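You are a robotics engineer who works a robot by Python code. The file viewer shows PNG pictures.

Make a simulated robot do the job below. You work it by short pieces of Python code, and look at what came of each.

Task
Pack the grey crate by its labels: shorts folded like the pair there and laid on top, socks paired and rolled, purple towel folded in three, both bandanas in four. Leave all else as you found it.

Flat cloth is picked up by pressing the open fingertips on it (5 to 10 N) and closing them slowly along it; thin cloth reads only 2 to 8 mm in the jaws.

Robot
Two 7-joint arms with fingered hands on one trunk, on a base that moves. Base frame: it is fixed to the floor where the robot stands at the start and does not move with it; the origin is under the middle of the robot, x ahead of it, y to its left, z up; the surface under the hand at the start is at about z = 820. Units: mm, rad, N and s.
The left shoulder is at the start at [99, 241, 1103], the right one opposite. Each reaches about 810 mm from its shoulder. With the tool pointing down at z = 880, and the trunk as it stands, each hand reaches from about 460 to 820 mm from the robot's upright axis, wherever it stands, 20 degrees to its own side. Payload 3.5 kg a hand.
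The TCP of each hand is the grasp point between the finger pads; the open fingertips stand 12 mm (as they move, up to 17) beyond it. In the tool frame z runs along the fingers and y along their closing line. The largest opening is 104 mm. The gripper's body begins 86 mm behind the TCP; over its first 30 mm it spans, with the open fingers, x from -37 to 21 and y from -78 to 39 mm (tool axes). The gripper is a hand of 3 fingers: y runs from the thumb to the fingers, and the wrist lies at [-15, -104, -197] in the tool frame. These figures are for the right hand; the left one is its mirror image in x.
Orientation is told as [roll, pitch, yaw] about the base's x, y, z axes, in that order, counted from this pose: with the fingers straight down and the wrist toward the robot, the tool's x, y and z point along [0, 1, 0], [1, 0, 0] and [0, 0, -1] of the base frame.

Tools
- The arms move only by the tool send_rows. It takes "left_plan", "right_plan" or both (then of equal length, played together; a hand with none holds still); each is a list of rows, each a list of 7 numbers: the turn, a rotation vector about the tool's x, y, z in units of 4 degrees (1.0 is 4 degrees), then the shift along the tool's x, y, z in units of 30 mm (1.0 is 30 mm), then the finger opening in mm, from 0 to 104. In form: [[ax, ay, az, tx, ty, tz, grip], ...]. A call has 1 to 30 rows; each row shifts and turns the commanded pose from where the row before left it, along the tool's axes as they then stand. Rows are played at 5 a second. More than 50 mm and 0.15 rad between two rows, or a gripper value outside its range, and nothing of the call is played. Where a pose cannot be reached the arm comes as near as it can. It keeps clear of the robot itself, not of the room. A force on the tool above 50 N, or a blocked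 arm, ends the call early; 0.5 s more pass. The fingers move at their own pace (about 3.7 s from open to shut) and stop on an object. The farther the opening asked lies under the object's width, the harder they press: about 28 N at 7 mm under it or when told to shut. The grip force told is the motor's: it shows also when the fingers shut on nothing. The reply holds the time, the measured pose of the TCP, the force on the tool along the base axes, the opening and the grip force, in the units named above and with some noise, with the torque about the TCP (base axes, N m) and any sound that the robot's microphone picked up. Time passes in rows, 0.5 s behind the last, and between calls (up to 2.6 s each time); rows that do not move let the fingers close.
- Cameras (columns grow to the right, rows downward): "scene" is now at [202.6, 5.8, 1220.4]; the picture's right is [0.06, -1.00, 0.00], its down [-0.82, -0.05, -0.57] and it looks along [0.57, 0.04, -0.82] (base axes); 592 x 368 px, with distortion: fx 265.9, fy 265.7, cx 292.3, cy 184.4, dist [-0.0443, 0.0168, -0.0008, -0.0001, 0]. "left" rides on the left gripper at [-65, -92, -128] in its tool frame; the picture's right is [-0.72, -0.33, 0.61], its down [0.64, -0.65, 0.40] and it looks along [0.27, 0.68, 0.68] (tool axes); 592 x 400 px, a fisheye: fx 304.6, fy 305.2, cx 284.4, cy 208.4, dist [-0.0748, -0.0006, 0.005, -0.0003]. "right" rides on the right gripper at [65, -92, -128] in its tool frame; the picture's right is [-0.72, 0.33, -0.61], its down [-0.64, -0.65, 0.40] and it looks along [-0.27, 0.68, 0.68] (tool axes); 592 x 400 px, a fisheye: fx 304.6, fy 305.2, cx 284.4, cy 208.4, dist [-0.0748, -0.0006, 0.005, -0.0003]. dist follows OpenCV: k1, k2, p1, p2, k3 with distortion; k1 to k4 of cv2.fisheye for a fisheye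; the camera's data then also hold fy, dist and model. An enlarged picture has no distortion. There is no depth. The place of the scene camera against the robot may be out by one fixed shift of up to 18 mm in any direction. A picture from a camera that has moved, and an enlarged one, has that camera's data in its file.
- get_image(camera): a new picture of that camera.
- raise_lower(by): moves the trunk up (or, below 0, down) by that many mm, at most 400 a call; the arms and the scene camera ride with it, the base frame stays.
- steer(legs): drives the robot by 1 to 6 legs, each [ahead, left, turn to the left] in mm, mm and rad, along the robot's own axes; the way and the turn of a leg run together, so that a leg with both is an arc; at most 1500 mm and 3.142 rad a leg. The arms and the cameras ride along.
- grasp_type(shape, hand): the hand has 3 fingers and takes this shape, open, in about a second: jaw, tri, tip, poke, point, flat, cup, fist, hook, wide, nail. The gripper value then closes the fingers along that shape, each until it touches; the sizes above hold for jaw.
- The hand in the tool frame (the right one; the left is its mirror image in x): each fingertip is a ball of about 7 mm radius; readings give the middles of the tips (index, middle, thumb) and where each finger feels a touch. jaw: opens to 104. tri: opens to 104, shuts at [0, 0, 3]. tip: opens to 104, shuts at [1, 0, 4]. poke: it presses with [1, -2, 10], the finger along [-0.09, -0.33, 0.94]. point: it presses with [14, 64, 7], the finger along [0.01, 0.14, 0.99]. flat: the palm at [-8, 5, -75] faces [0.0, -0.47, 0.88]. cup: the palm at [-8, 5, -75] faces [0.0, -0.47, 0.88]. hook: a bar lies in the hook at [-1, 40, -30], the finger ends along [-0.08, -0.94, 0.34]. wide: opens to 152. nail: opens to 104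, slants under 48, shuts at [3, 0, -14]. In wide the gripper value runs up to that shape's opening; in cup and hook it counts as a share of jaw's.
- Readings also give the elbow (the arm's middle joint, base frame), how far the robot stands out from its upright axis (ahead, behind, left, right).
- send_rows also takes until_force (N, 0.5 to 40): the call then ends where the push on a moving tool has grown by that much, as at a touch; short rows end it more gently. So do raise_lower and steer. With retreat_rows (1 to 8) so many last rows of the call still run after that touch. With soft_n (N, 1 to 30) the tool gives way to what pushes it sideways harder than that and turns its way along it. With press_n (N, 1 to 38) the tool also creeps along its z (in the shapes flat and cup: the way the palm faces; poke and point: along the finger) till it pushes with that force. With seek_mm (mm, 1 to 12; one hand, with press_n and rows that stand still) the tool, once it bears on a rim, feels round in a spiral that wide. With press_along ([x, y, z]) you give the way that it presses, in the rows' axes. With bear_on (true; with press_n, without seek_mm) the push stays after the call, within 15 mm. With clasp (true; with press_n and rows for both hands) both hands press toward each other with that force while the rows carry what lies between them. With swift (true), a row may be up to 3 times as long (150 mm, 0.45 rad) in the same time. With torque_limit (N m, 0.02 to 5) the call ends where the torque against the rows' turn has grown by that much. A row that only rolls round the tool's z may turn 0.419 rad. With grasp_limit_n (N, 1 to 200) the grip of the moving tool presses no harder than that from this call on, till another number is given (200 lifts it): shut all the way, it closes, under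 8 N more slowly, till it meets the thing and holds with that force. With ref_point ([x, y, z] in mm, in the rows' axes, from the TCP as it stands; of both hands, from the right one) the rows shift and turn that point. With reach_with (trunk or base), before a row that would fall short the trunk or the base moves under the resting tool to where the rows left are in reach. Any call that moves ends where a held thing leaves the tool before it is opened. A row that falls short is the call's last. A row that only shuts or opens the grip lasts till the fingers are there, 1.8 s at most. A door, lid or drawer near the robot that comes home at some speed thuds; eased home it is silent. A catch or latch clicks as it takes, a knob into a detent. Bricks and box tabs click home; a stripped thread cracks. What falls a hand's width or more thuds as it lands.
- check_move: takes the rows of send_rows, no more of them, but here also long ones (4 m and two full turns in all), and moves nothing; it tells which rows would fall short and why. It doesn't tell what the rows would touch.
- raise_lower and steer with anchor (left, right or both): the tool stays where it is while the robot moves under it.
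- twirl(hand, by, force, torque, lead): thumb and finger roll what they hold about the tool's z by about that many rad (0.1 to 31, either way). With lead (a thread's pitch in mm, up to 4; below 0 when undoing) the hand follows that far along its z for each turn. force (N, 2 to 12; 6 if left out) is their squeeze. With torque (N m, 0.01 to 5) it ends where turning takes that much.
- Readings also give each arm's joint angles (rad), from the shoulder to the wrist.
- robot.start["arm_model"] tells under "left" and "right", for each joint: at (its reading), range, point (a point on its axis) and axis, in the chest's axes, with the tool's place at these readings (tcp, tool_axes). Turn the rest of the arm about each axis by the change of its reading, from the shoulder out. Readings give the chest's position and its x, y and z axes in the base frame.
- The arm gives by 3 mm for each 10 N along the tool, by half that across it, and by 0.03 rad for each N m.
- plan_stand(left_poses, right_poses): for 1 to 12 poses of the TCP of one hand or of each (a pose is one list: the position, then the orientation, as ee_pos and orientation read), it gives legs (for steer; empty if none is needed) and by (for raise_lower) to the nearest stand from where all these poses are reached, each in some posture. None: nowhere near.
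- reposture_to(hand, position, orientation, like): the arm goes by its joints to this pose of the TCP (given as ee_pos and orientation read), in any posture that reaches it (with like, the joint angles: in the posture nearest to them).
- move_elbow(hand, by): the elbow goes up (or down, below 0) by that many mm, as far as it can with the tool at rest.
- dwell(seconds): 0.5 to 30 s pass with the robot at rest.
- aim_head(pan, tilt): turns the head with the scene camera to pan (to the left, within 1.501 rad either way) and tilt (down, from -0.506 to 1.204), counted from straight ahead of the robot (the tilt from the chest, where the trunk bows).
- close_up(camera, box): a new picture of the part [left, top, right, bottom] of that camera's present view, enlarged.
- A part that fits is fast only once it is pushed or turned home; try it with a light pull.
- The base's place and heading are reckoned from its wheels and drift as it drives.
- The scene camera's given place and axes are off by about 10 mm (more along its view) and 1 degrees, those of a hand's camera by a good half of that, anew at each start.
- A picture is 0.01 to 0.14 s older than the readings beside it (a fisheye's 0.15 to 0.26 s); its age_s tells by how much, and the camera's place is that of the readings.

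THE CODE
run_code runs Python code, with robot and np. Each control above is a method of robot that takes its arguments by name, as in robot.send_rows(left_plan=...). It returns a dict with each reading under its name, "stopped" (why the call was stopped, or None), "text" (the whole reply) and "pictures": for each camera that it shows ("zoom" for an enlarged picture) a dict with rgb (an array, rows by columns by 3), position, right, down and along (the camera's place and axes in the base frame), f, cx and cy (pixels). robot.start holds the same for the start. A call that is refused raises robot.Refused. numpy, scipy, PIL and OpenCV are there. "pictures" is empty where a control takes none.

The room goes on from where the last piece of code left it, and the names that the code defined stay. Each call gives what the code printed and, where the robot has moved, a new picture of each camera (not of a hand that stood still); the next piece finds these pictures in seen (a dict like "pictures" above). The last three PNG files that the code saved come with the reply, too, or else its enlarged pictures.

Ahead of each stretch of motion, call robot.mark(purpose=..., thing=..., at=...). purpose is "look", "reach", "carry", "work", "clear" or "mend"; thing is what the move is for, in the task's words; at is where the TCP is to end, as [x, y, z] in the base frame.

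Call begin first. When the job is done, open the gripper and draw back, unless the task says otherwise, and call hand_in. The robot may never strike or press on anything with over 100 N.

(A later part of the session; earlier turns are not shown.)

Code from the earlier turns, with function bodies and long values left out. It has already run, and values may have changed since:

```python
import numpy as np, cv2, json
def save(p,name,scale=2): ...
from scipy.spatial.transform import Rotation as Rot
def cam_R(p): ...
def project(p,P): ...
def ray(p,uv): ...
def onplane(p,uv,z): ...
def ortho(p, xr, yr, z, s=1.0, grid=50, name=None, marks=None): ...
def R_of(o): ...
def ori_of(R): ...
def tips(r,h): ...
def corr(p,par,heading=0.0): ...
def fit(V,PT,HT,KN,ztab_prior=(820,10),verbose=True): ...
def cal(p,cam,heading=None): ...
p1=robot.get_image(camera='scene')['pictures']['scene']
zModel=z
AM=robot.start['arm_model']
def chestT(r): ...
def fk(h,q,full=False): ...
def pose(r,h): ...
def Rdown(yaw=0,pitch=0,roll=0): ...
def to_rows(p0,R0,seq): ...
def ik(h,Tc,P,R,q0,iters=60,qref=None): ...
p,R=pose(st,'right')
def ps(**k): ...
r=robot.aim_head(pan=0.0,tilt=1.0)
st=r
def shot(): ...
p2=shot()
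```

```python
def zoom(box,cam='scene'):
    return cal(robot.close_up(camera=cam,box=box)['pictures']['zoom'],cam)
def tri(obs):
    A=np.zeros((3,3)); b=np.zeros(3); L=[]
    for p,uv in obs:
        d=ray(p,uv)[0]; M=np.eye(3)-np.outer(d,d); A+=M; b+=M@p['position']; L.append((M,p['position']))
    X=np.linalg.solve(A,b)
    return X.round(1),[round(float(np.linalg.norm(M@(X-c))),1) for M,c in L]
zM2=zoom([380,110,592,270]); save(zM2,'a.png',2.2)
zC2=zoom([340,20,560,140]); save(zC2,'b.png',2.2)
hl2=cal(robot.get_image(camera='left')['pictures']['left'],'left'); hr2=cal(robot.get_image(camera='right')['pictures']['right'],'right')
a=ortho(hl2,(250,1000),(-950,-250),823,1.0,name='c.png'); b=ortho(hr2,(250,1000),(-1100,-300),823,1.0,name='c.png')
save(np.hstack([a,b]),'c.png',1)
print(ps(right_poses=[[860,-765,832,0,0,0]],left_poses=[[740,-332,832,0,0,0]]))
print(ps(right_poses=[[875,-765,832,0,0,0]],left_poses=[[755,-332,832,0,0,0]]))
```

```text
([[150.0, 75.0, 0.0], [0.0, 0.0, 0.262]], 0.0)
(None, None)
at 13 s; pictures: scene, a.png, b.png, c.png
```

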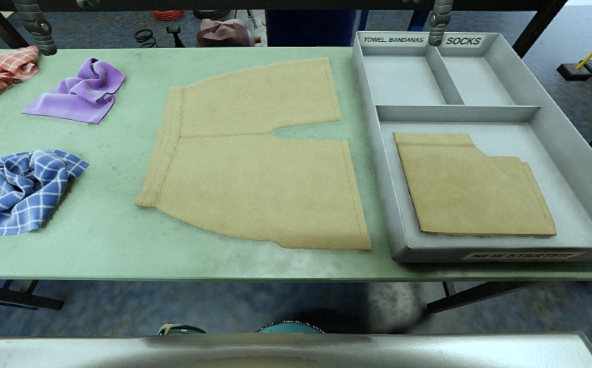

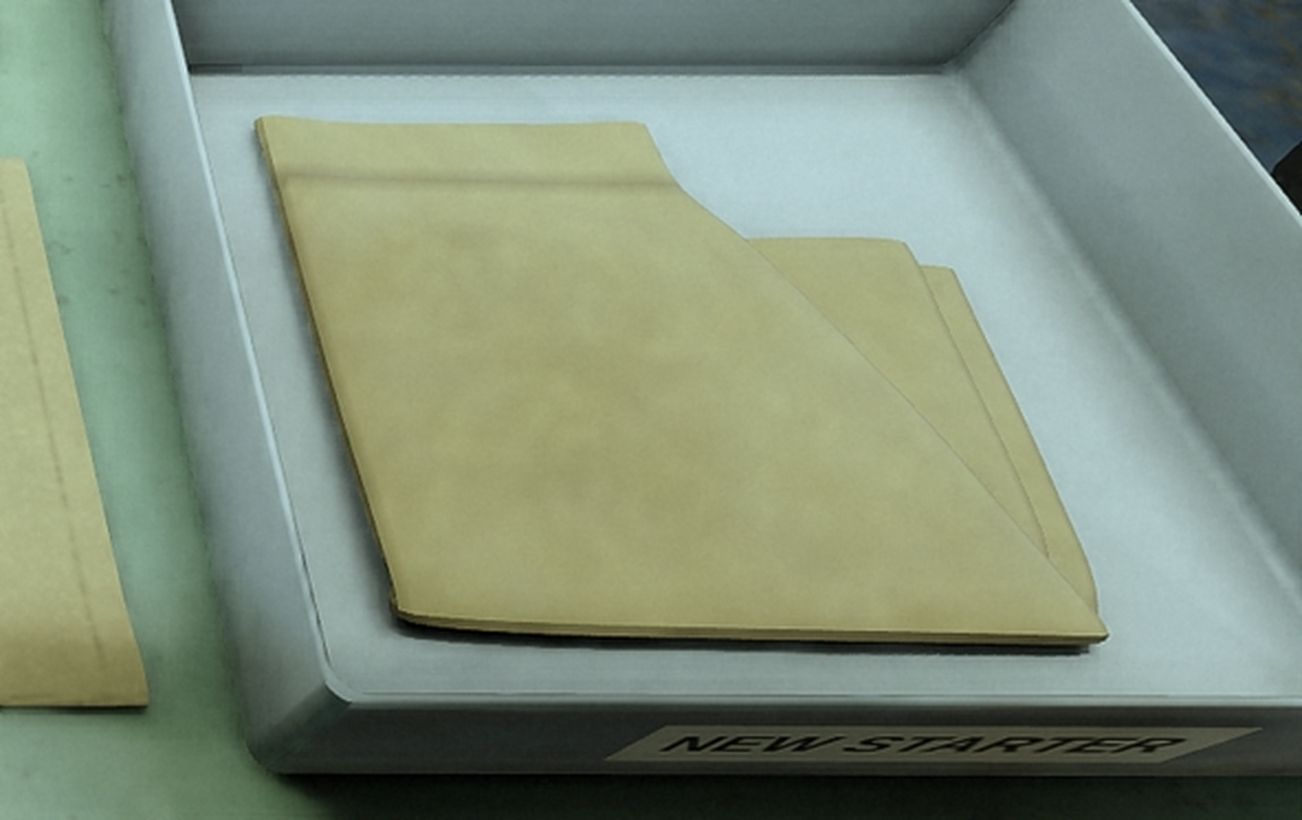

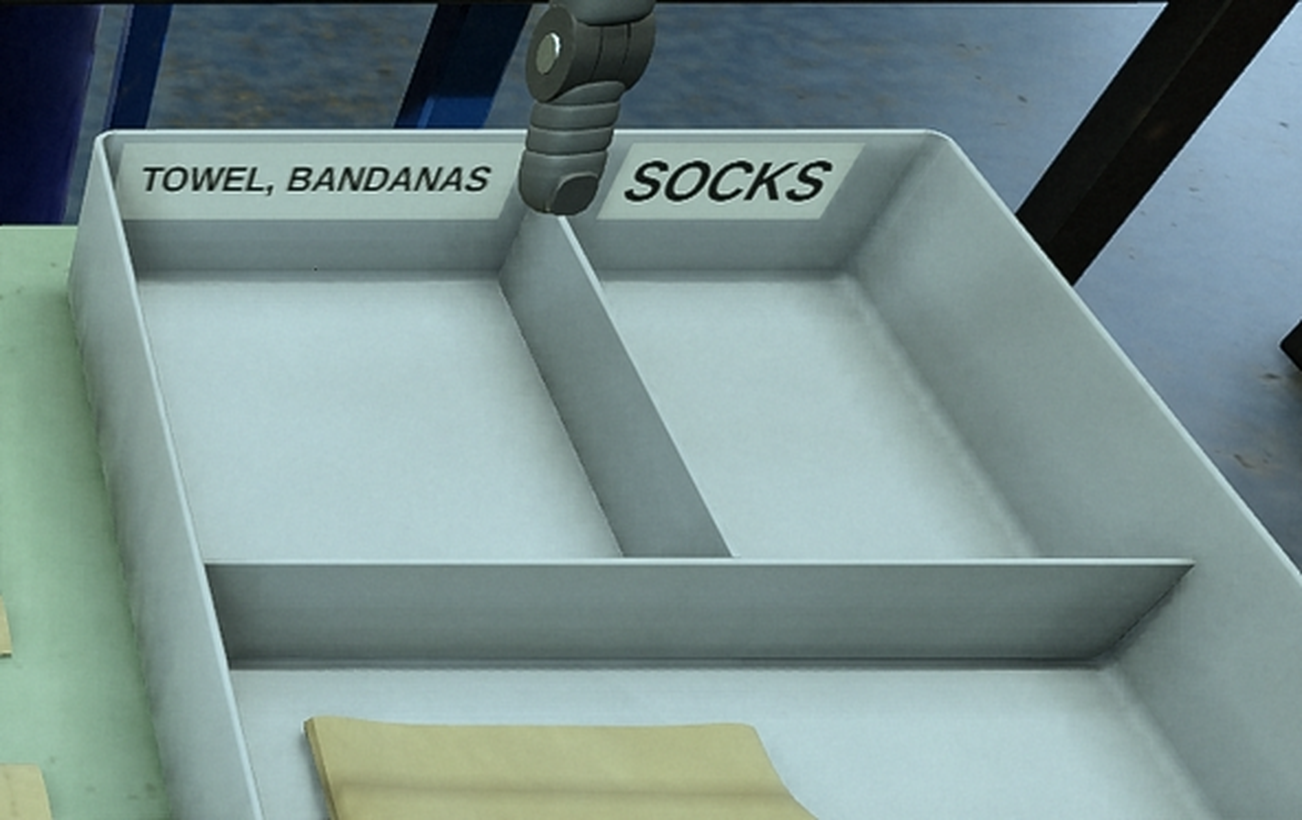

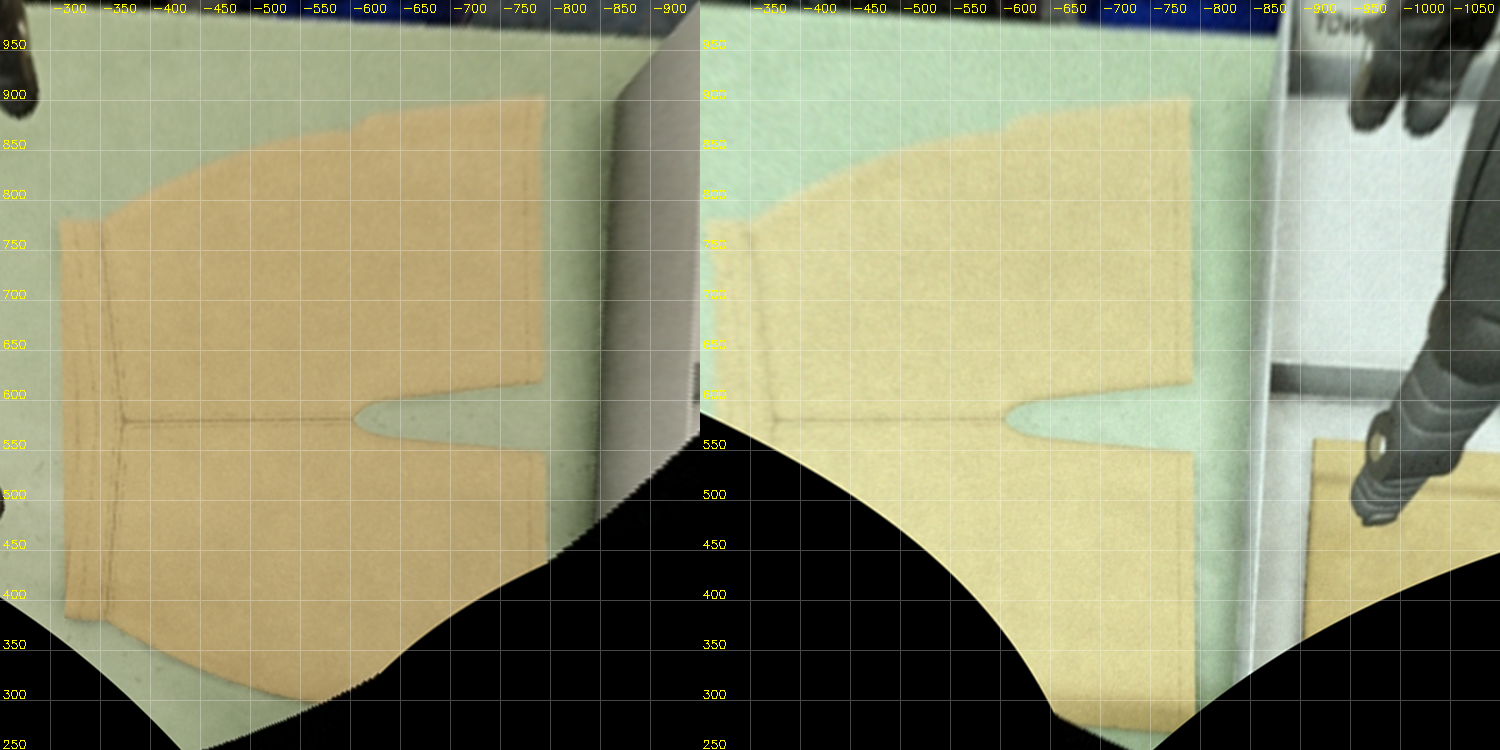

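```python
zM1=cal(zModel,'scene'); p1c=cal(p1,'scene')
f=lambda u,v,s=2.2:((u+.5)/s-.5,(v+.5)/s-.5)
print('model waist L',tri([(zM2,f(260,119)),(zM1,f(80,240)),(hr2,project(hr2,[561,-913,823])[0])]))
for n,a,b in [('waistR',(644,124),(491,88)),('foldL',(398,610),(533,754)),('foldR',(1107,634),(1189,414)),('hem1',(905,242),(791,110)),('hem2',(951,267),(846,119))]:
    print(n,tri([(zM2,f(*a)),(zM1,f(*b))]),onplane(zM2,f(*a),838))
print('rim NL',tri([(zM2,f(335,692)),(p1c,f(860,622,2.5))]))
print('rim FL',tri([(zC2,f(101,133)),(p1c,f(487,157,2.5)),(hr2,(280,143))]))
print('rim FR',tri([(zC2,f(936,132)),(p1c,f(806,80,2.5))]))
print('div R',tri([(zC2,f(1193,563)),(p1c,f(956,191,2.5))]))
for n,uv in [('floor FLdiv',(500,275)),('floor FR',(845,272)),('div floor R',(1105,662)),('div floor mid',(680,662))]:
    print(n,onplane(zC2,f(*uv),823))
for z in (900,910,920): print(z,onplane(zC2,[f(101,133),f(936,132)],z).round(0),onplane(zM2,f(335,692),z).round(0))
print(onplane(zM2,f(262,765),820))
```

```text
model waist L (array([ 556.2, -911.7,  833.4]), [0.5, 1.8, 2.2])
waistR (array([  543.2, -1103.1,   832. ]), [0.3, 0.3]) [[  538.072 -1097.133   838.   ]]
foldL (array([ 246.9, -831.1,  958.4]), [0.2, 0.2]) [[ 293.274 -896.084  838.   ]]
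foldR (array([  268. , -1162.8,   840.1]), [0.3, 0.3]) [[  268.953 -1165.161   838.   ]]
hem1 (array([  469.8, -1203.4,   823.7]), [0.1, 0.1]) [[  459.404 -1186.972   838.   ]]
hem2 (array([  454.3, -1218.6,   822.6]), [0.7, 0.7]) [[  444.18 -1200.39   838.  ]]
rim NL (array([ 283.6, -893.8,  771.5]), [0.4, 0.4])
rim FL (array([ 888.8, -867.6,  908.8]), [2.1, 1.4, 0.8])
rim FR (array([  888.4, -1311.5,   898.2]), [2.7, 2.7])
div R (array([  603.9, -1312.7,   859.3]), [0.3, 0.3])
floor FLdiv [[  895.005 -1112.062   823.   ]]
floor FR [[  887.14  -1306.896   823.   ]]
div floor R [[  581.466 -1288.32    823.   ]]
div floor mid [[  591.993 -1095.231   823.   ]]
900 [[  910.  -872.   900.]
 [  886. -1306.   900.]] [[ 242. -833.  900.]]
910 [[  891.  -867.   910.]
 [  868. -1290.   910.]] [[ 239. -828.  910.]]
920 [[  871.  -861.   920.]
 [  849. -1274.   920.]] [[ 236. -824.  920.]]
[[ 241.414 -834.828  820.   ]]
at 13 s; pictures: none, as the robot has not moved
```

```python
from scipy.interpolate import CubicSpline, PchipInterpolator
from scipy.spatial.transform import Slerp, RotationSpline
GRIP={'left':104.,'right':104.}
TIPS={}
def upd(r,show=True):
    global st
    st=r
    for h in('left','right'):
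        if h+'_width' in r: TIPS[(h,r.get(h+'_shape'),round(r[h+'_width']))]=r[h+'_fingertips']
    if show:
        print('t',r.get('clock'),'stopped:',r['stopped'],'base',r.get('robot x, y, heading'),'chest z',r['chest position'][2])
        for h in('left','right'):
            print(' ',h,r[h+'_ee_pos'],r[h+'_orientation'],'F',r[h+'_force'],'w',r[h+'_width'],'gf',r[h+'_gripper_force'])
        known=('clock','left_','right_','trunk travel','robot x','stands out','chest','head pan')
        for l in r['text'].split('\n'):
            if not l.startswith(known) or 'touch' in l: print('   >',l)
    return r
def W(x,y,z,yaw=0,pitch=0,roll=0,g=None):
    # pitch/roll are about the yawed hand's own horizontal axes
    return (np.array([x,y,z],float),R_of([roll,pitch,yaw]),g)
def interp(starts,wps,v=38,w=0.11,n=None,ease=True,kind='pchip'):
    # starts: {h:(P,R,g)}, wps: {h:[(P,R,g)...]} with the same number of waypoints
    hs=list(wps); K=len(wps[hs[0]]); seqs={}
    for h in hs:
        assert len(wps[h])==K
        s=[starts[h]]
        for P,R,g in wps[h]: s.append((np.array(P,float),R,s[-1][2] if g is None else g))
        seqs[h]=s
    d=[max(max(np.linalg.norm(s[i+1][0]-s[i][0])/v,Rot.from_matrix(s[i][1].T@s[i+1][1]).magnitude()/w,0.3) for s in seqs.values()) for i in range(K)]
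    t=np.r_[0,np.cumsum(d)]
    N=n or int(np.ceil(t[-1]+(1 if ease and t[-1]>2 else 0)))
    while True:
        if ease and N>=4:
            wgt=np.ones(N); wgt[0]=wgt[-1]=0.5
        else: wgt=np.ones(N)
        ts=np.minimum(np.cumsum(wgt)/wgt.sum()*t[-1],t[-1])
        out={}; ok=True
        for h,s in seqs.items():
            Ps=np.array([a[0] for a in s])
            P=(PchipInterpolator(t,Ps)(ts) if kind=='pchip' else np.stack([np.interp(ts,t,Ps[:,i]) for i in range(3)],1))
            R=Slerp(t,Rot.from_matrix([a[1] for a in s]))(ts).as_matrix()
            G=np.interp(ts,t,[a[2] for a in s])
            out[h]=list(zip(P,R,G))
            if np.linalg.norm(np.diff(np.vstack([Ps[:1],P]),axis=0),axis=1).max()>49: ok=False
        if ok: return out
        N+=1
def cur(h): p,R=pose(st,h); return (p,R,GRIP[h])
def mkrows(L=None,R=None,**k):
    wps={h:w for h,w in(('left',L),('right',R)) if w}
    starts={h:cur(h) for h in wps}
    seq=interp(starts,wps,**k)
    return {h+'_plan':to_rows(starts[h][0],starts[h][1],seq[h]) for h in wps},seq
def chk(L=None,R=None,**k):
    rows,_=mkrows(L,R,**k); n=len(list(rows.values())[0])
    if n>30: rows,_=mkrows(L,R,**{**k,'n':30})
    t=robot.check_move(**rows)['text']; print(n,'rows:','\n'.join(l for l in t.split('\n') if 'fingertips at' not in l)); return t
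def send(rows,show=True,**kw):
    n=len(list(rows.values())[0]); i=0
    while i<n:
        m=30 if n-i>34 or n-i<=30 else (n-i)//2
        r=robot.send_rows(**{k:v[i:i+m] for k,v in rows.items()},**kw)
        for k,v in rows.items(): GRIP[k[:-5]]=v[min(i+m,n)-1][6]
        i+=m
        if r['stopped']: break
    return upd(r,show)
def move(L=None,R=None,kw={},hold=0,show=True,**k):
    rows,seq=mkrows(L,R,**k)
    for key in rows: rows[key]+= [[0,0,0,0,0,0,rows[key][-1][6]]]*hold
    return send(rows,show,**kw)
def chest_at(bx,by,hd,cz):
    pit=max(0,0.222-(cz-1107)*0.00095); dx=75.4-(0.222-pit)*322
    T=np.eye(4); T[:3,:3]=Rot.from_euler('ZY',[hd,pit]).as_matrix(); T[:3,3]=[bx+dx*np.cos(hd),by+dx*np.sin(hd),cz]; return T
def simpath(h,Tc,wps,q0=None,start=None,verbose=True):
    q=np.array(q0 if q0 is not None else st[h+'_joint angles'])
    T=Tc@fk(h,q); s=(T[:3,3],T[:3,:3],0)
    for wp in wps:
        seq=interp({h:s},{h:[(wp[0],wp[1],0)]})[h]; worst=0
        for P,R,g in seq:
            q,e=ik(h,Tc,P,R,q); worst=max(worst,e)
        s=(wp[0],wp[1],0)
        if verbose:
            _,pts,_=fk(h,q,True); el=(Tc@np.r_[pts[3],1])[:3]
            print(h,wp[0].round(0),'err %.0f/%.0f'%(e,worst),'q',q.round(2),'elbow',el.round(0))
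    return q
TA=chest_at(122,-540,0.212,1207)
qr=simpath('right',TA,[W(860,-765,836),W(780,-765,970,pitch=-0.1),W(700,-765,1035,pitch=-0.2),W(620,-765,1050,pitch=-0.25)])
ql=simpath('left',TA,[W(740,-332,836),W(690,-332,905,pitch=-0.1),W(645,-332,940,pitch=-0.2),W(600,-332,950,pitch=-0.25)])
TB=chest_at(-170,-560,-0.045,1207)
simpath('right',TB,[W(620,-765,1050,pitch=-0.25),W(450,-765,1000,pitch=-0.4),W(310,-770,850,pitch=-0.5)],qr)
simpath('left',TB,[W(600,-332,950,pitch=-0.25),W(500,-332,920,pitch=-0.4),W(430,-332,850,pitch=-0.5)],ql)
robot.mark(purpose="reach",thing="shorts",at=[860,-765,836])
upd(robot.steer(legs=[[158,55,0.262]]));
```

```text
right [ 860. -765.  836.] err 0/0 q [ 1.12  0.6  -0.96  0.9   0.75 -0.88  0.51] elbow [ 491. -862. 1075.]
right [ 780. -765.  970.] err 0/0 q [ 1.08  0.97 -0.88  1.71  0.72 -1.25  0.84] elbow [ 446. -959. 1110.]
right [ 700. -765. 1035.] err 0/0 q [ 1.04  1.2  -0.79  2.17  0.73 -1.39  1.05] elbow [  405. -1005.  1141.]
right [ 620. -765. 1050.] err 6/6 q [ 0.98  1.39 -0.74  2.48  0.76 -1.44  1.24] elbow [  365. -1033.  1171.]
left [ 740. -332.  836.] err 0/0 q [ 1.14  0.21 -1.13  1.06  0.59 -1.    0.63] elbow [ 382. -199. 1056.]
left [ 690. -332.  905.] err 0/0 q [ 1.1   0.43 -1.1   1.59  0.5  -1.22  0.82] elbow [ 351. -141. 1055.]
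left [ 645. -332.  940.] err 0/0 q [ 1.05  0.55 -1.08  1.92  0.41 -1.32  0.94] elbow [ 324. -110. 1053.]
left [ 600. -332.  950.] err 0/0 q [ 0.99  0.64 -1.08  2.14  0.33 -1.4   1.03] elbow [ 299.  -91. 1047.]
right [ 620. -765. 1050.] err 3/3 q [ 1.66 -0.01 -0.91  0.2   0.77 -0.75  0.18] elbow [ 186. -791. 1209.]
right [ 450. -765. 1000.] err 141/141 q [ 1.68 -0.07 -0.81  0.06  0.76 -1.06  0.05] elbow [ 185. -774. 1220.]
right [ 310. -770.  850.] err 204/215 q [ 0.61 -0.04  1.3   0.06  1.72 -1.39 -2.97] elbow [  30. -825.  940.]
left [ 600. -332.  950.] err 0/0 q [ 1.32  0.41 -1.    0.85  0.64 -0.81  0.53] elbow [ 181. -238. 1113.]
left [ 500. -332.  920.] err 0/0 q [ 0.97  0.73 -0.97  1.6   0.23 -0.92  1.  ] elbow [ 104. -148. 1056.]
left [ 430. -332.  850.] err 0/0 q [ 0.64  0.8  -0.94  1.78 -0.2  -0.86  1.3 ] elbow [  40. -129. 1014.]
t 14.3 stopped: None base [120.5, -545.1, 0.219] chest z 1207.1
  left [550.4, -174.5, 1153.4] [0.0, 0.004, 0.216] F [0.1, 0.4, 0.2] w 103.6 gf 0.0
  right [673.8, -620.7, 1147.6] [0.002, 0.003, 0.218] F [0.0, -0.5, 0.3] w 103.6 gf 0.0
at 14 s; pictures: scene, right, left
```

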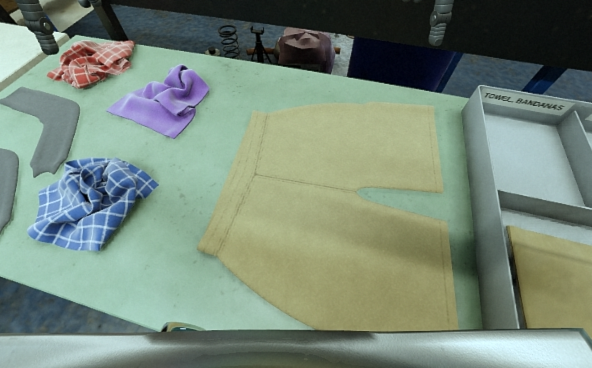

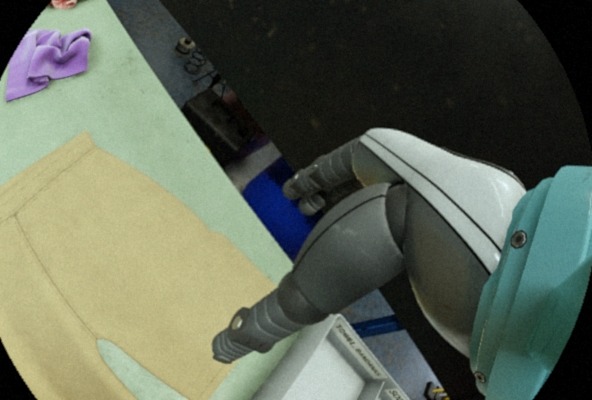

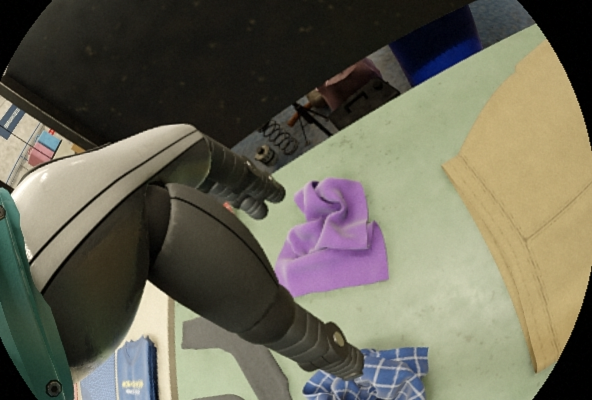

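```python
p3=shot()
ortho(p3,(350,1000),(-900,-250),823,1.6,name='a.png');
chk(L=[W(700,-290,980,g=44),W(740,-332,860)],R=[W(810,-735,980,g=44),W(860,-765,860)])
chk(L=[W(700,-290,980,g=44),W(740,-332,828)],R=[W(810,-735,980,g=44),W(860,-765,828)])
```

```text
12 rows: every row is in reach
13 rows: every row is in reach
at 14 s; pictures: scene, a.png
```

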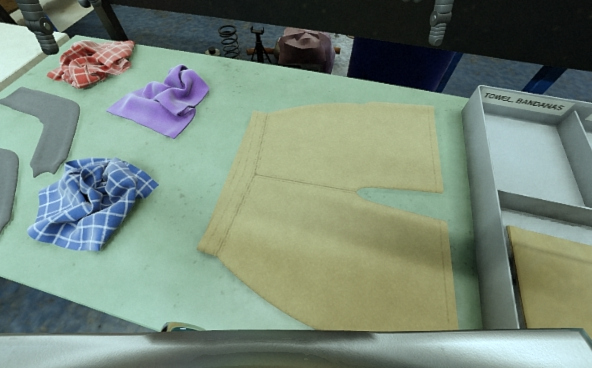

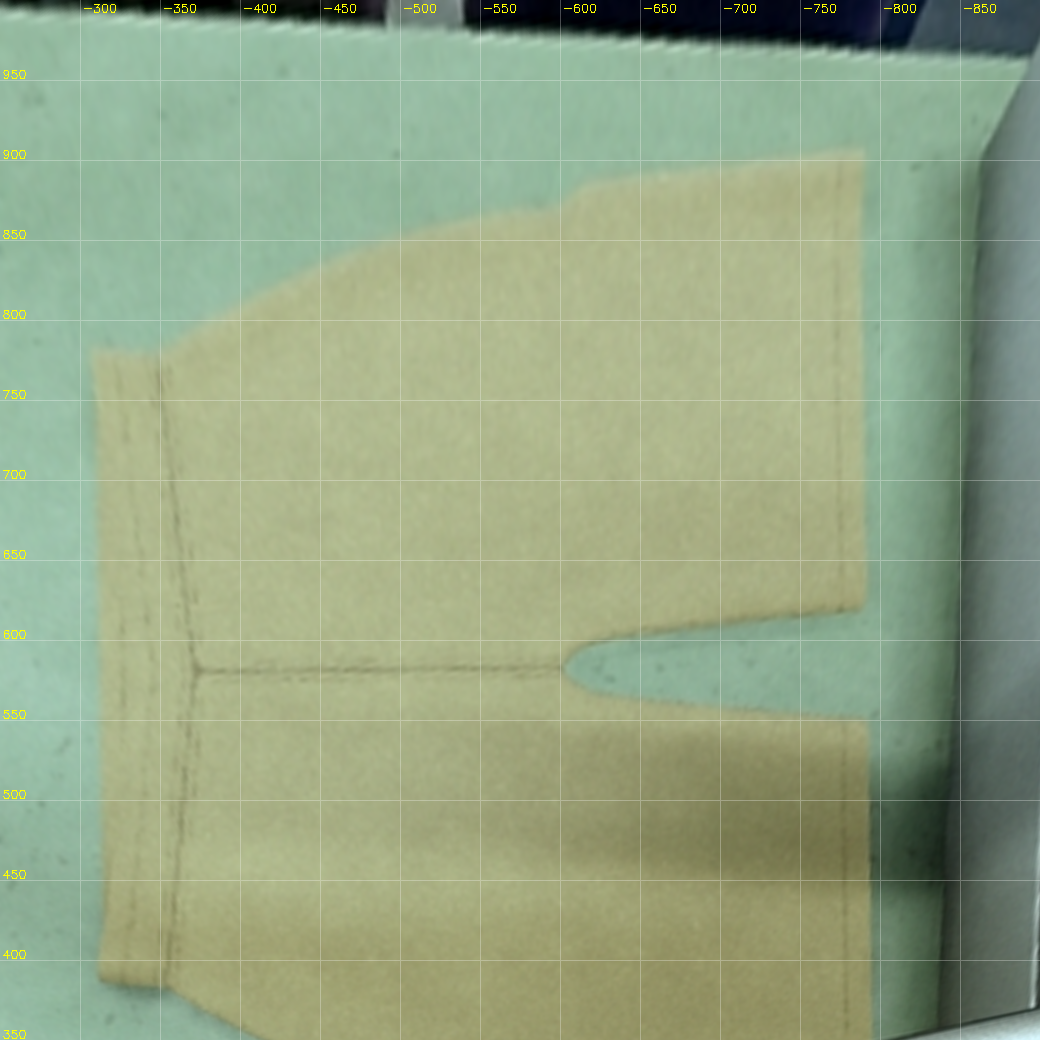

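```python
robot.mark(purpose="reach",thing="shorts",at=[858,-763,836])
move(L=[W(705,-300,960,g=56),W(736,-333,852,g=48)],R=[W(820,-742,960,g=56),W(858,-763,852,g=48)],hold=2)
print(st['left_fingertips'],st['right_fingertips'])
def hand(h): return cal(robot.get_image(camera=h)['pictures'][h],h)
def zat(P,half=45,cam='scene',p=None,name=None,s=1.5):
    p=p or cal(robot.get_image(camera=cam)['pictures'][cam],cam)
    u,v=project(p,P)[0]; H,Wd=p['rgb'].shape[:2]; hw=half*1.35
    u=np.clip(u,hw,Wd-hw); v=np.clip(v,half,H-half)
    z=zoom([float(u-hw),float(v-half),float(u+hw),float(v+half)],cam)
    if name: save(z,name,s)
    return z
def both(name='a.png',half=40,hs=('left','right')):
    p=shot(); ims=[zat(st[h+'_ee_pos'],half,p=p)['rgb'] for h in hs]
    m=min(i.shape[0] for i in ims); save(np.hstack([i[:m] for i in ims]),name,1.25)
both()
```

```text
t 17.3 stopped: None base [121.0, -544.9, 0.219] chest z 1206.5
  left [736.6, -333.5, 852.6] [0.002, 0.002, -0.002] F [-0.3, 0.5, 0.2] w 47.2 gf 0.1
  right [858.0, -762.4, 851.8] [0.0, 0.002, 0.0] F [-0.4, 0.2, 0.1] w 48.3 gf 0.1
   > left joints allow a turn about the tool's z of: [0.873, -1.047]
   > right joints allow a turn about the tool's z of: [1.047, -0.698]
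[[-6.1, 31.3, 3.8], [11.9, 30.4, 3.8], [0.2, -32.2, 2.9]] [[5.5, 30.7, 4.4], [-11.1, 30.9, 3.9], [0.6, -31.7, 3.3]]
at 17 s; pictures: scene, right, left, a.png
```

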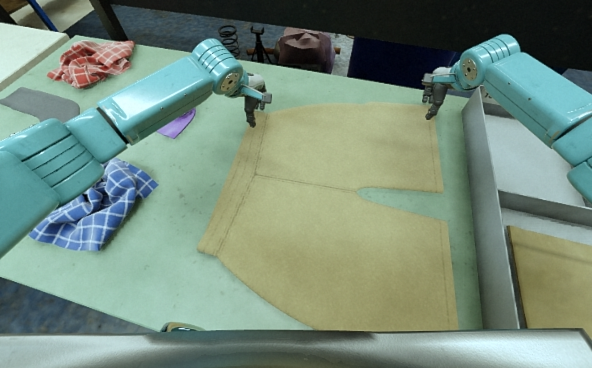

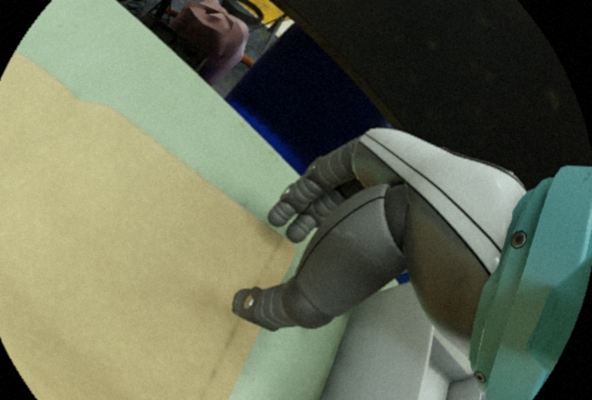

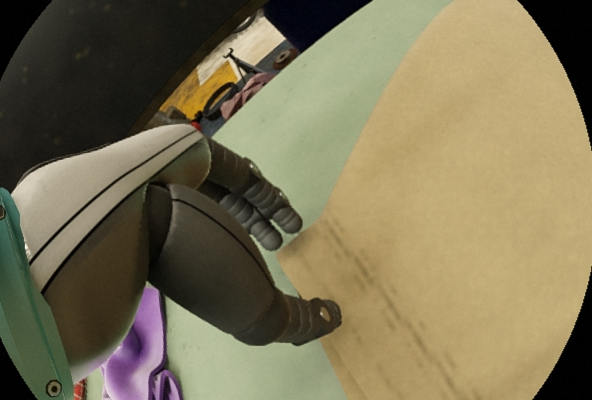

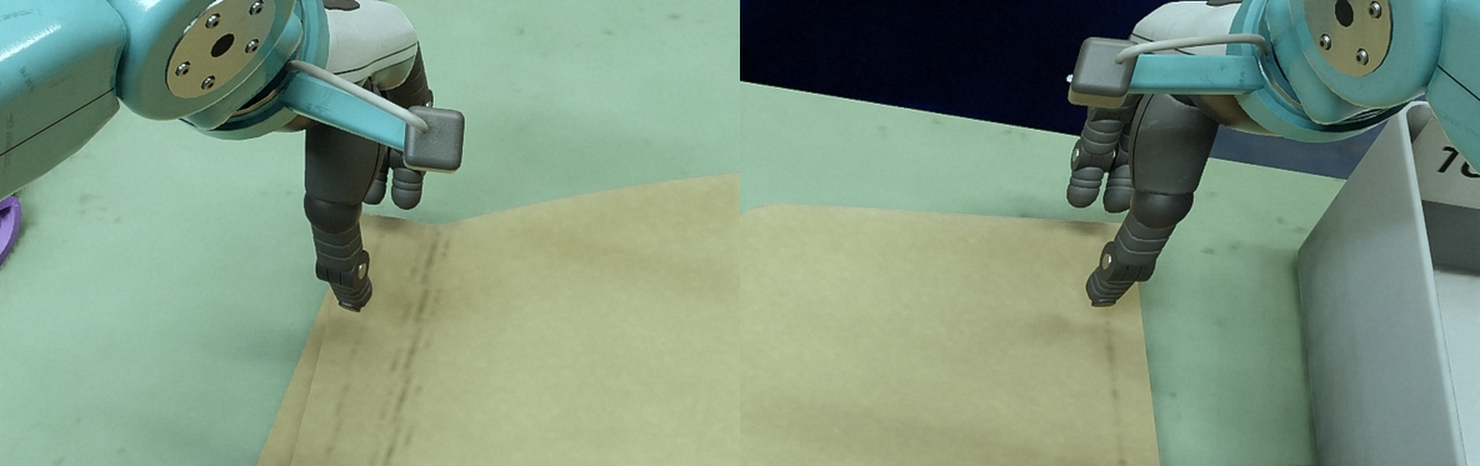

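```python
def land(z=823,name='a.png',hs=('left','right'),half=70):
    ims=[]
    for h in hs:
        P=st[h+'_ee_pos']; ims.append(ortho(hand(h),(P[0]-half,P[0]+half),(P[1]-half,P[1]+half),z,300/half,grid=20,name=name,marks=tips(st,h)))
    m=min(i.shape[0] for i in ims); save(np.hstack([i[:m] for i in ims]),name,1)
land()
```

```text
at 17 s; pictures: a.png
```

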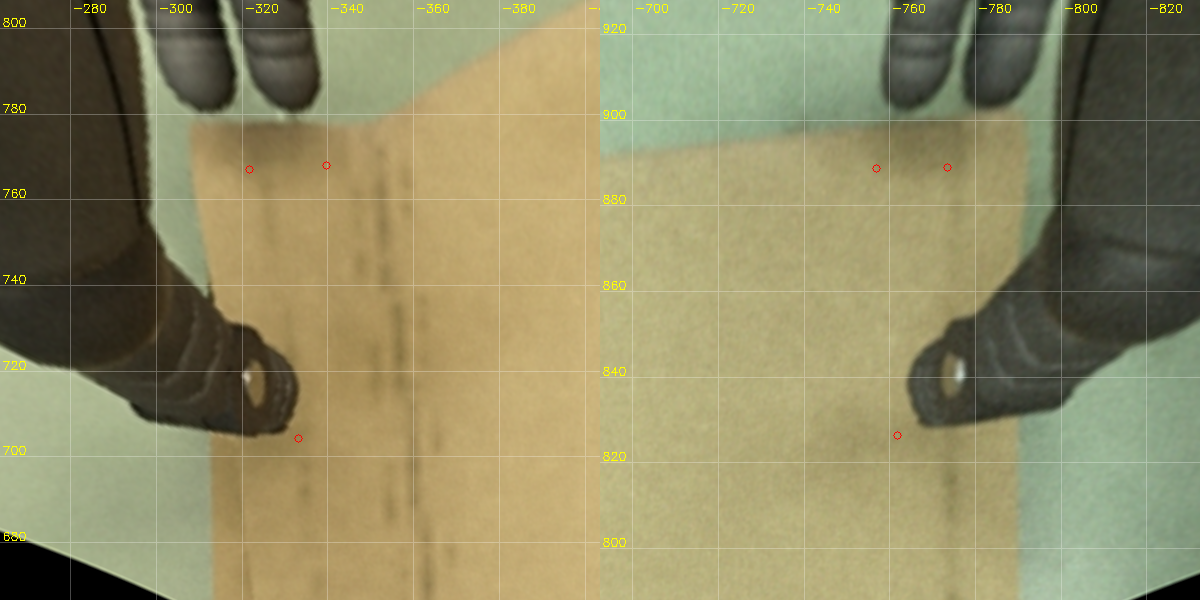

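```python
rows={'left_plan':[[0,0,0,0,-1.5/30,6/30,48]]*2+[[0,0,0,0,0,0,48]]*5,'right_plan':[[0,0,0,0,0,6/30,48]]*2+[[0,0,0,0,0,0,48]]*5}
r=send(rows,press_n=7); print(r['text'])
both()
```

```text
t 19.1 stopped: None base [121.0, -544.9, 0.219] chest z 1206.6
  left [733.9, -333.8, 833.2] [0.002, -0.005, -0.003] F [-0.7, 0.0, 6.5] w 47.9 gf 0.1
  right [858.2, -763.0, 833.2] [0.0, 0.0, 0.002] F [-0.6, -0.7, 8.1] w 48.3 gf 0.1
   > left joints allow a turn about the tool's z of: [0.873, -1.047]
   > right joints allow a turn about the tool's z of: [0.873, -0.524]
clock: 19.1
left_ee_pos: [733.9, -333.8, 833.2]
left_orientation: [0.002, -0.005, -0.003]
left_force: [-0.7, 0.0, 6.5]
left_mean force: [-0.29, 0.4, 5.53]
left_ft_torque: [0.08, -0.08, 0.02]
left_width: 47.9
left_gripper_force: 0.1
left_shape: jaw
left_fingertips: [[-6.1, 31.3, 3.8], [11.9, 30.4, 3.8], [-0.7, -31.6, 1.6]]
left_joint angles: [1.143, 0.236, -1.166, 1.096, 0.599, -0.991, 0.658]
left_elbow: [379.0, -196.0, 1056.0]
right_ee_pos: [858.2, -763.0, 833.2]
right_orientation: [0.0, 0.0, 0.002]
right_force: [-0.6, -0.7, 8.1]
right_mean force: [-0.19, -0.84, 5.69]
right_ft_torque: [0.02, 0.06, 0.04]
right_width: 48.3
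right_gripper_force: 0.1
right_shape: jaw
right_fingertips: [[5.5, 30.7, 4.4], [-11.1, 30.9, 3.9], [0.6, -31.7, 3.3]]
right_joint angles: [1.124, 0.616, -1.005, 0.925, 0.757, -0.876, 0.557]
right_elbow: [494.0, -868.0, 1076.0]
left joints allow a turn about the tool's z of: [0.873, -1.047]
right joints allow a turn about the tool's z of: [0.873, -0.524]
trunk travel left (down, up): [-301.0, 453.0]
robot x, y, heading: [121.0, -544.9, 0.219]
stands out: [730.0, 240.0, 360.0, 470.0]
chest position: [166.1, -535.2, 1206.6]
chest axes: [[0.9687, 0.2143, -0.1257], [-0.216, 0.9764, -0.0003], [0.1227, 0.0274, 0.9921]]
head pan, tilt: [0.0, 1.0]
at 19 s; pictures: scene, right, left, a.png
```

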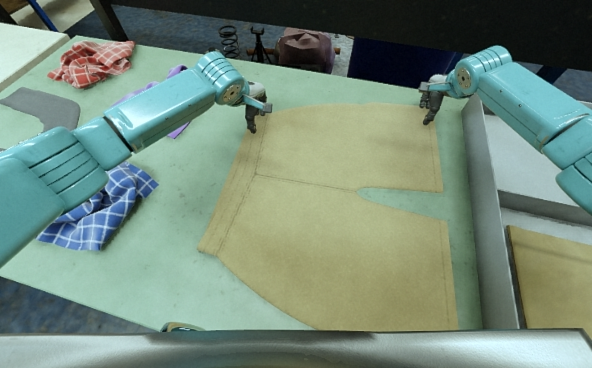

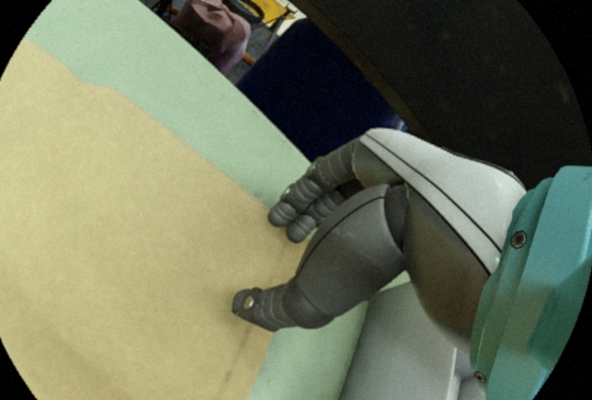

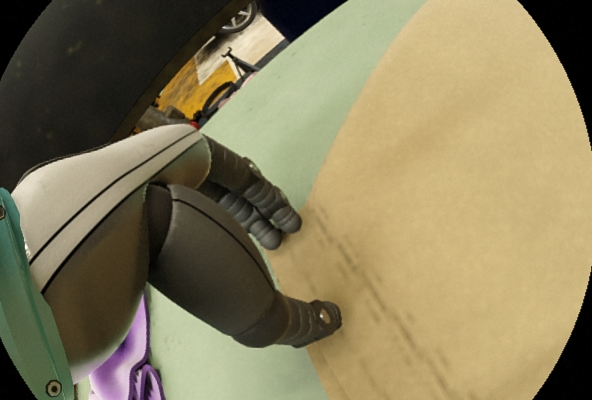

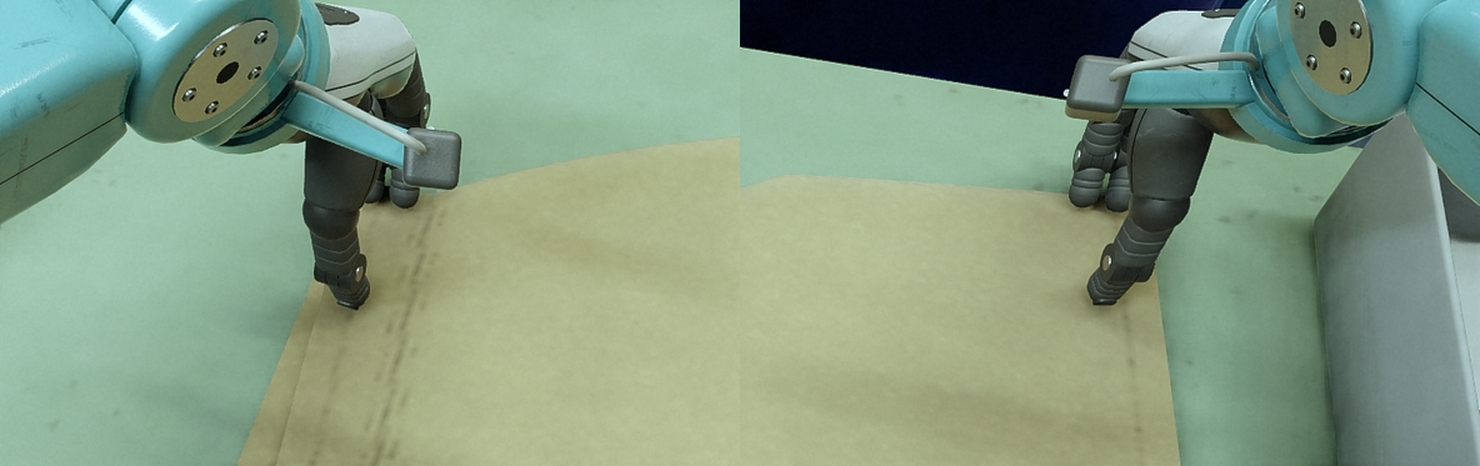

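```python
def close_rows(g0,n=10,shift=-1.0,tail=3):
    # shift=-1: thumb stays, +1: fingers stay, 0: symmetric
    return [[0,0,0,0,shift*(g0-4)/2/n/30,0,g0*(1-(i+1)/n)] for i in range(n)]+[[0,0,0,0,0,0,0]]*tail
r=send({'left_plan':close_rows(48),'right_plan':close_rows(48)},press_n=7)
print(st['left_fingertips'],st['right_fingertips'])
both()
def handz(name='b.png',hs=('left','right'),half=70):
    ims=[zat(st[h+'_ee_pos'],half,cam=h)['rgb'] for h in hs]
    m=min(i.shape[0] for i in ims); save(np.hstack([i[:m] for i in ims]),name,1.25)
handz()
```

```text
t 22.3 stopped: None base [121.0, -545.0, 0.219] chest z 1206.6
  left [711.8, -335.4, 832.4] [-0.004, -0.007, -0.003] F [0.1, -2.0, 8.3] w 6.6 gf 27.8
  right [836.3, -763.6, 832.2] [0.002, -0.005, -0.002] F [0.3, -1.5, 6.9] w 7.7 gf 27.9
   > left joints allow a turn about the tool's z of: [1.047, -1.222]
   > right joints allow a turn about the tool's z of: [1.222, -0.873]
[[-7.8, 8.6, 2.6], [12.1, 7.5, 1.5], [-1.2, -5.9, 0.2]] [[11.3, 8.8, 2.3], [-11.5, 8.1, 2.2], [6.3, -6.4, 0.9]]
at 23 s; pictures: scene, right, left, a.png, b.png
```

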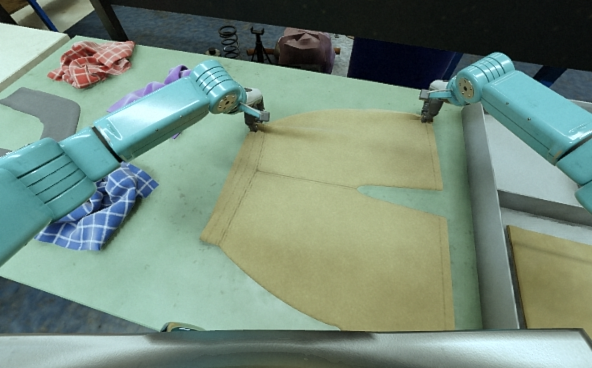

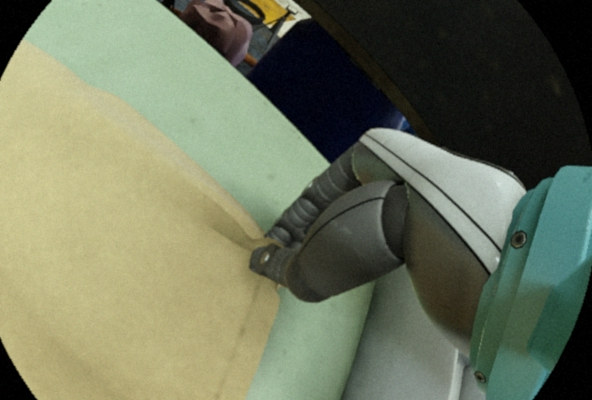

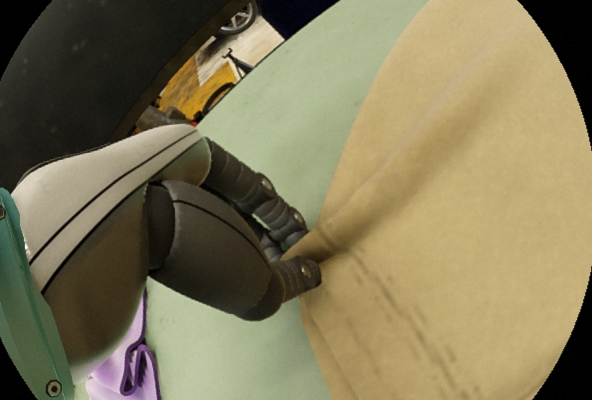

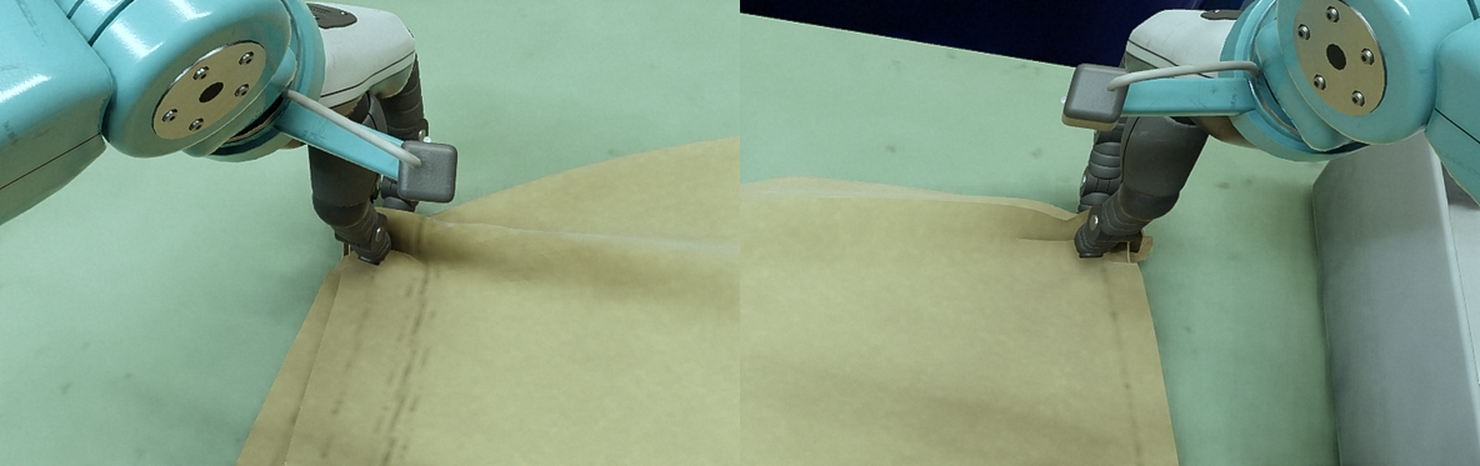

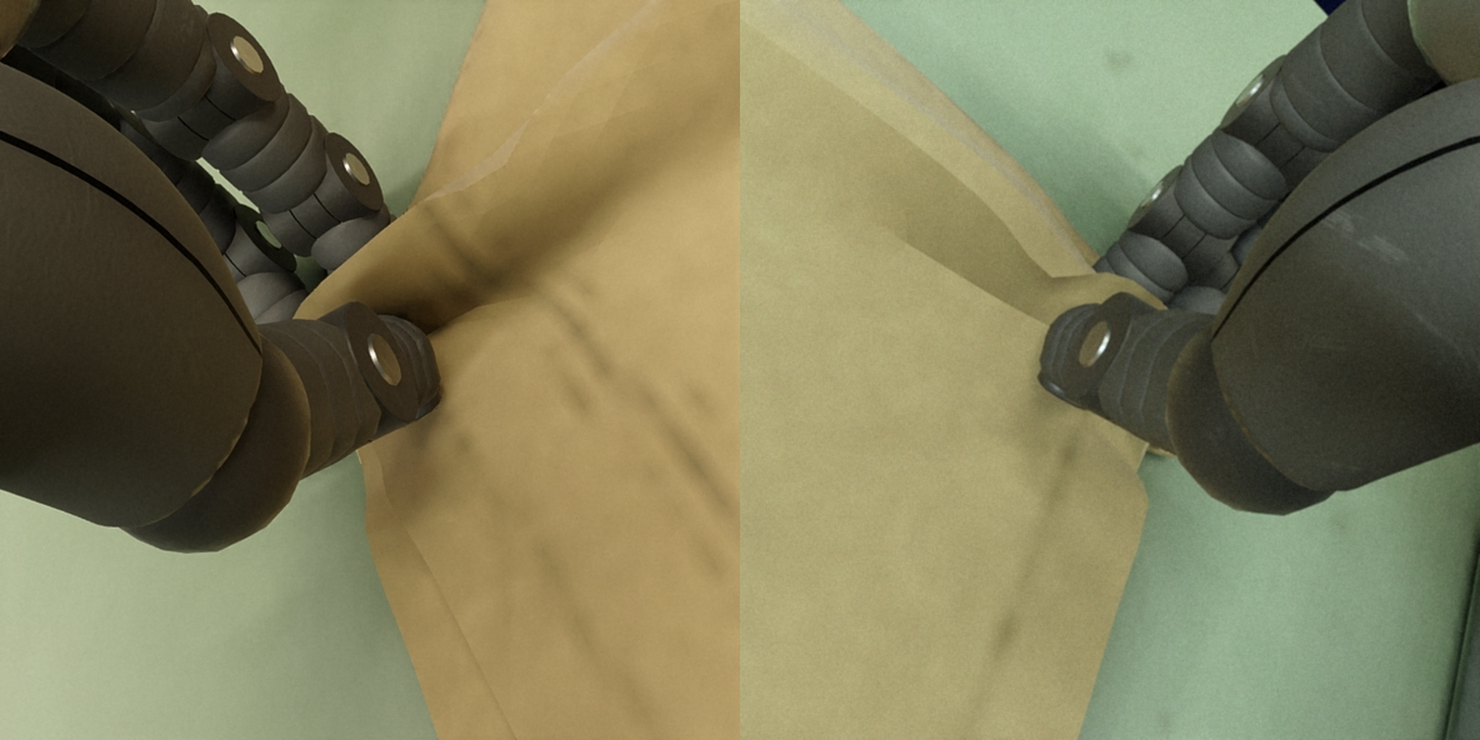

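```python
p=shot(); ortho(p,(300,950),(-900,-250),823,1.6,name='a.png');
```

```text
at 23 s; pictures: a.png
```

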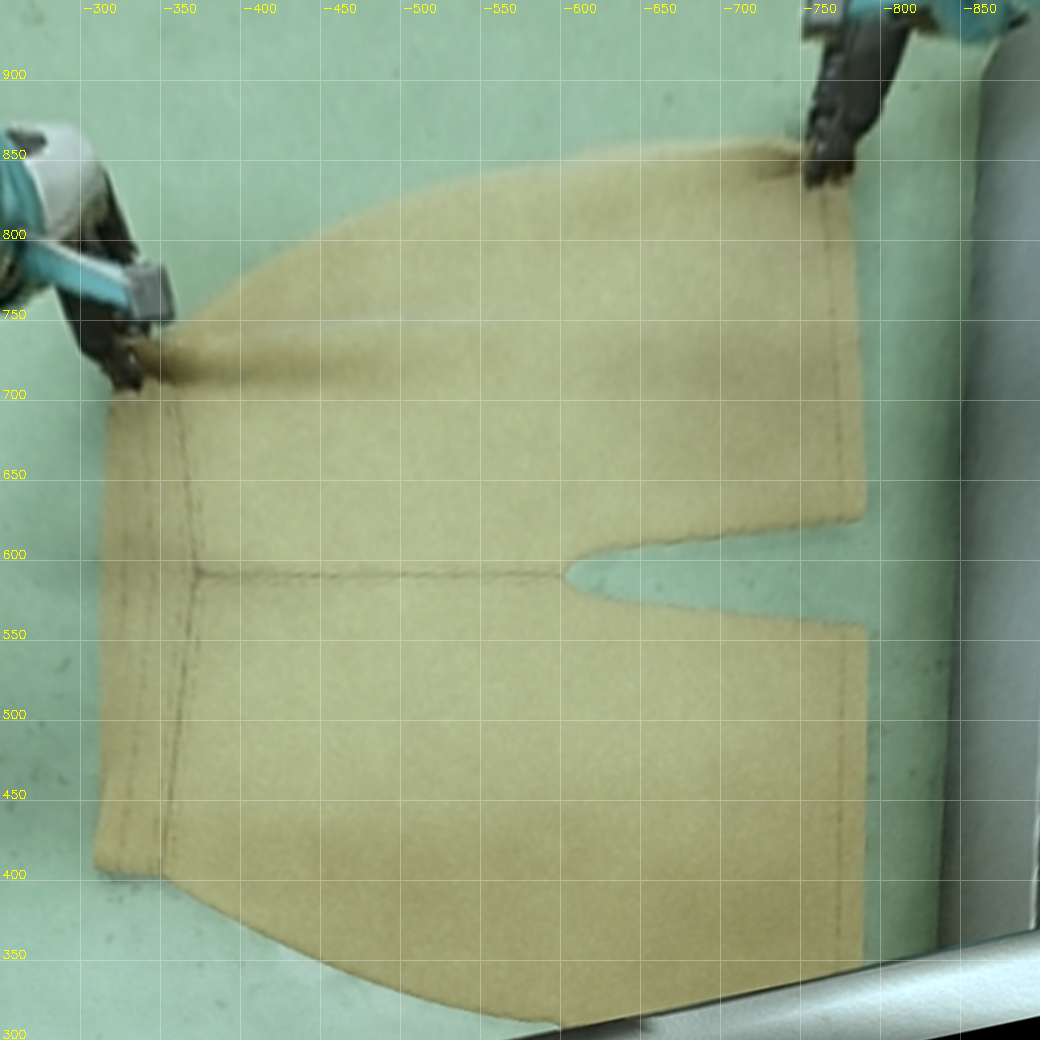

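```python
robot.mark(purpose="work",thing="shorts",at=[650,-763,1020])
L=[W(692,-335,862,pitch=-0.04),W(658,-335,898,pitch=-0.13),W(622,-335,925,pitch=-0.22)]
R=[W(795,-763,888,pitch=-0.04),W(722,-763,963,pitch=-0.13),W(650,-763,1020,pitch=-0.22)]
chk(L=L,R=R,v=25)
move(L=L,R=R,v=25)
both(half=70)
```

```text
12 rows: every row is in reach
t 25.9 stopped: None base [121.0, -544.9, 0.219] chest z 1207.4
  left [622.0, -333.5, 919.5] [0.0, -0.213, 0.007] F [0.2, -0.4, -0.9] w 4.5 gf 28.8
  right [650.2, -762.4, 1016.2] [-0.003, -0.215, 0.009] F [-0.7, 0.4, -1.2] w 1.8 gf 28.6
   > left joints allow a turn about the tool's z of: [3.665, -1.047]
   > right joints allow a turn about the tool's z of: [1.571, -4.189]
at 26 s; pictures: scene, right, left, a.png
```

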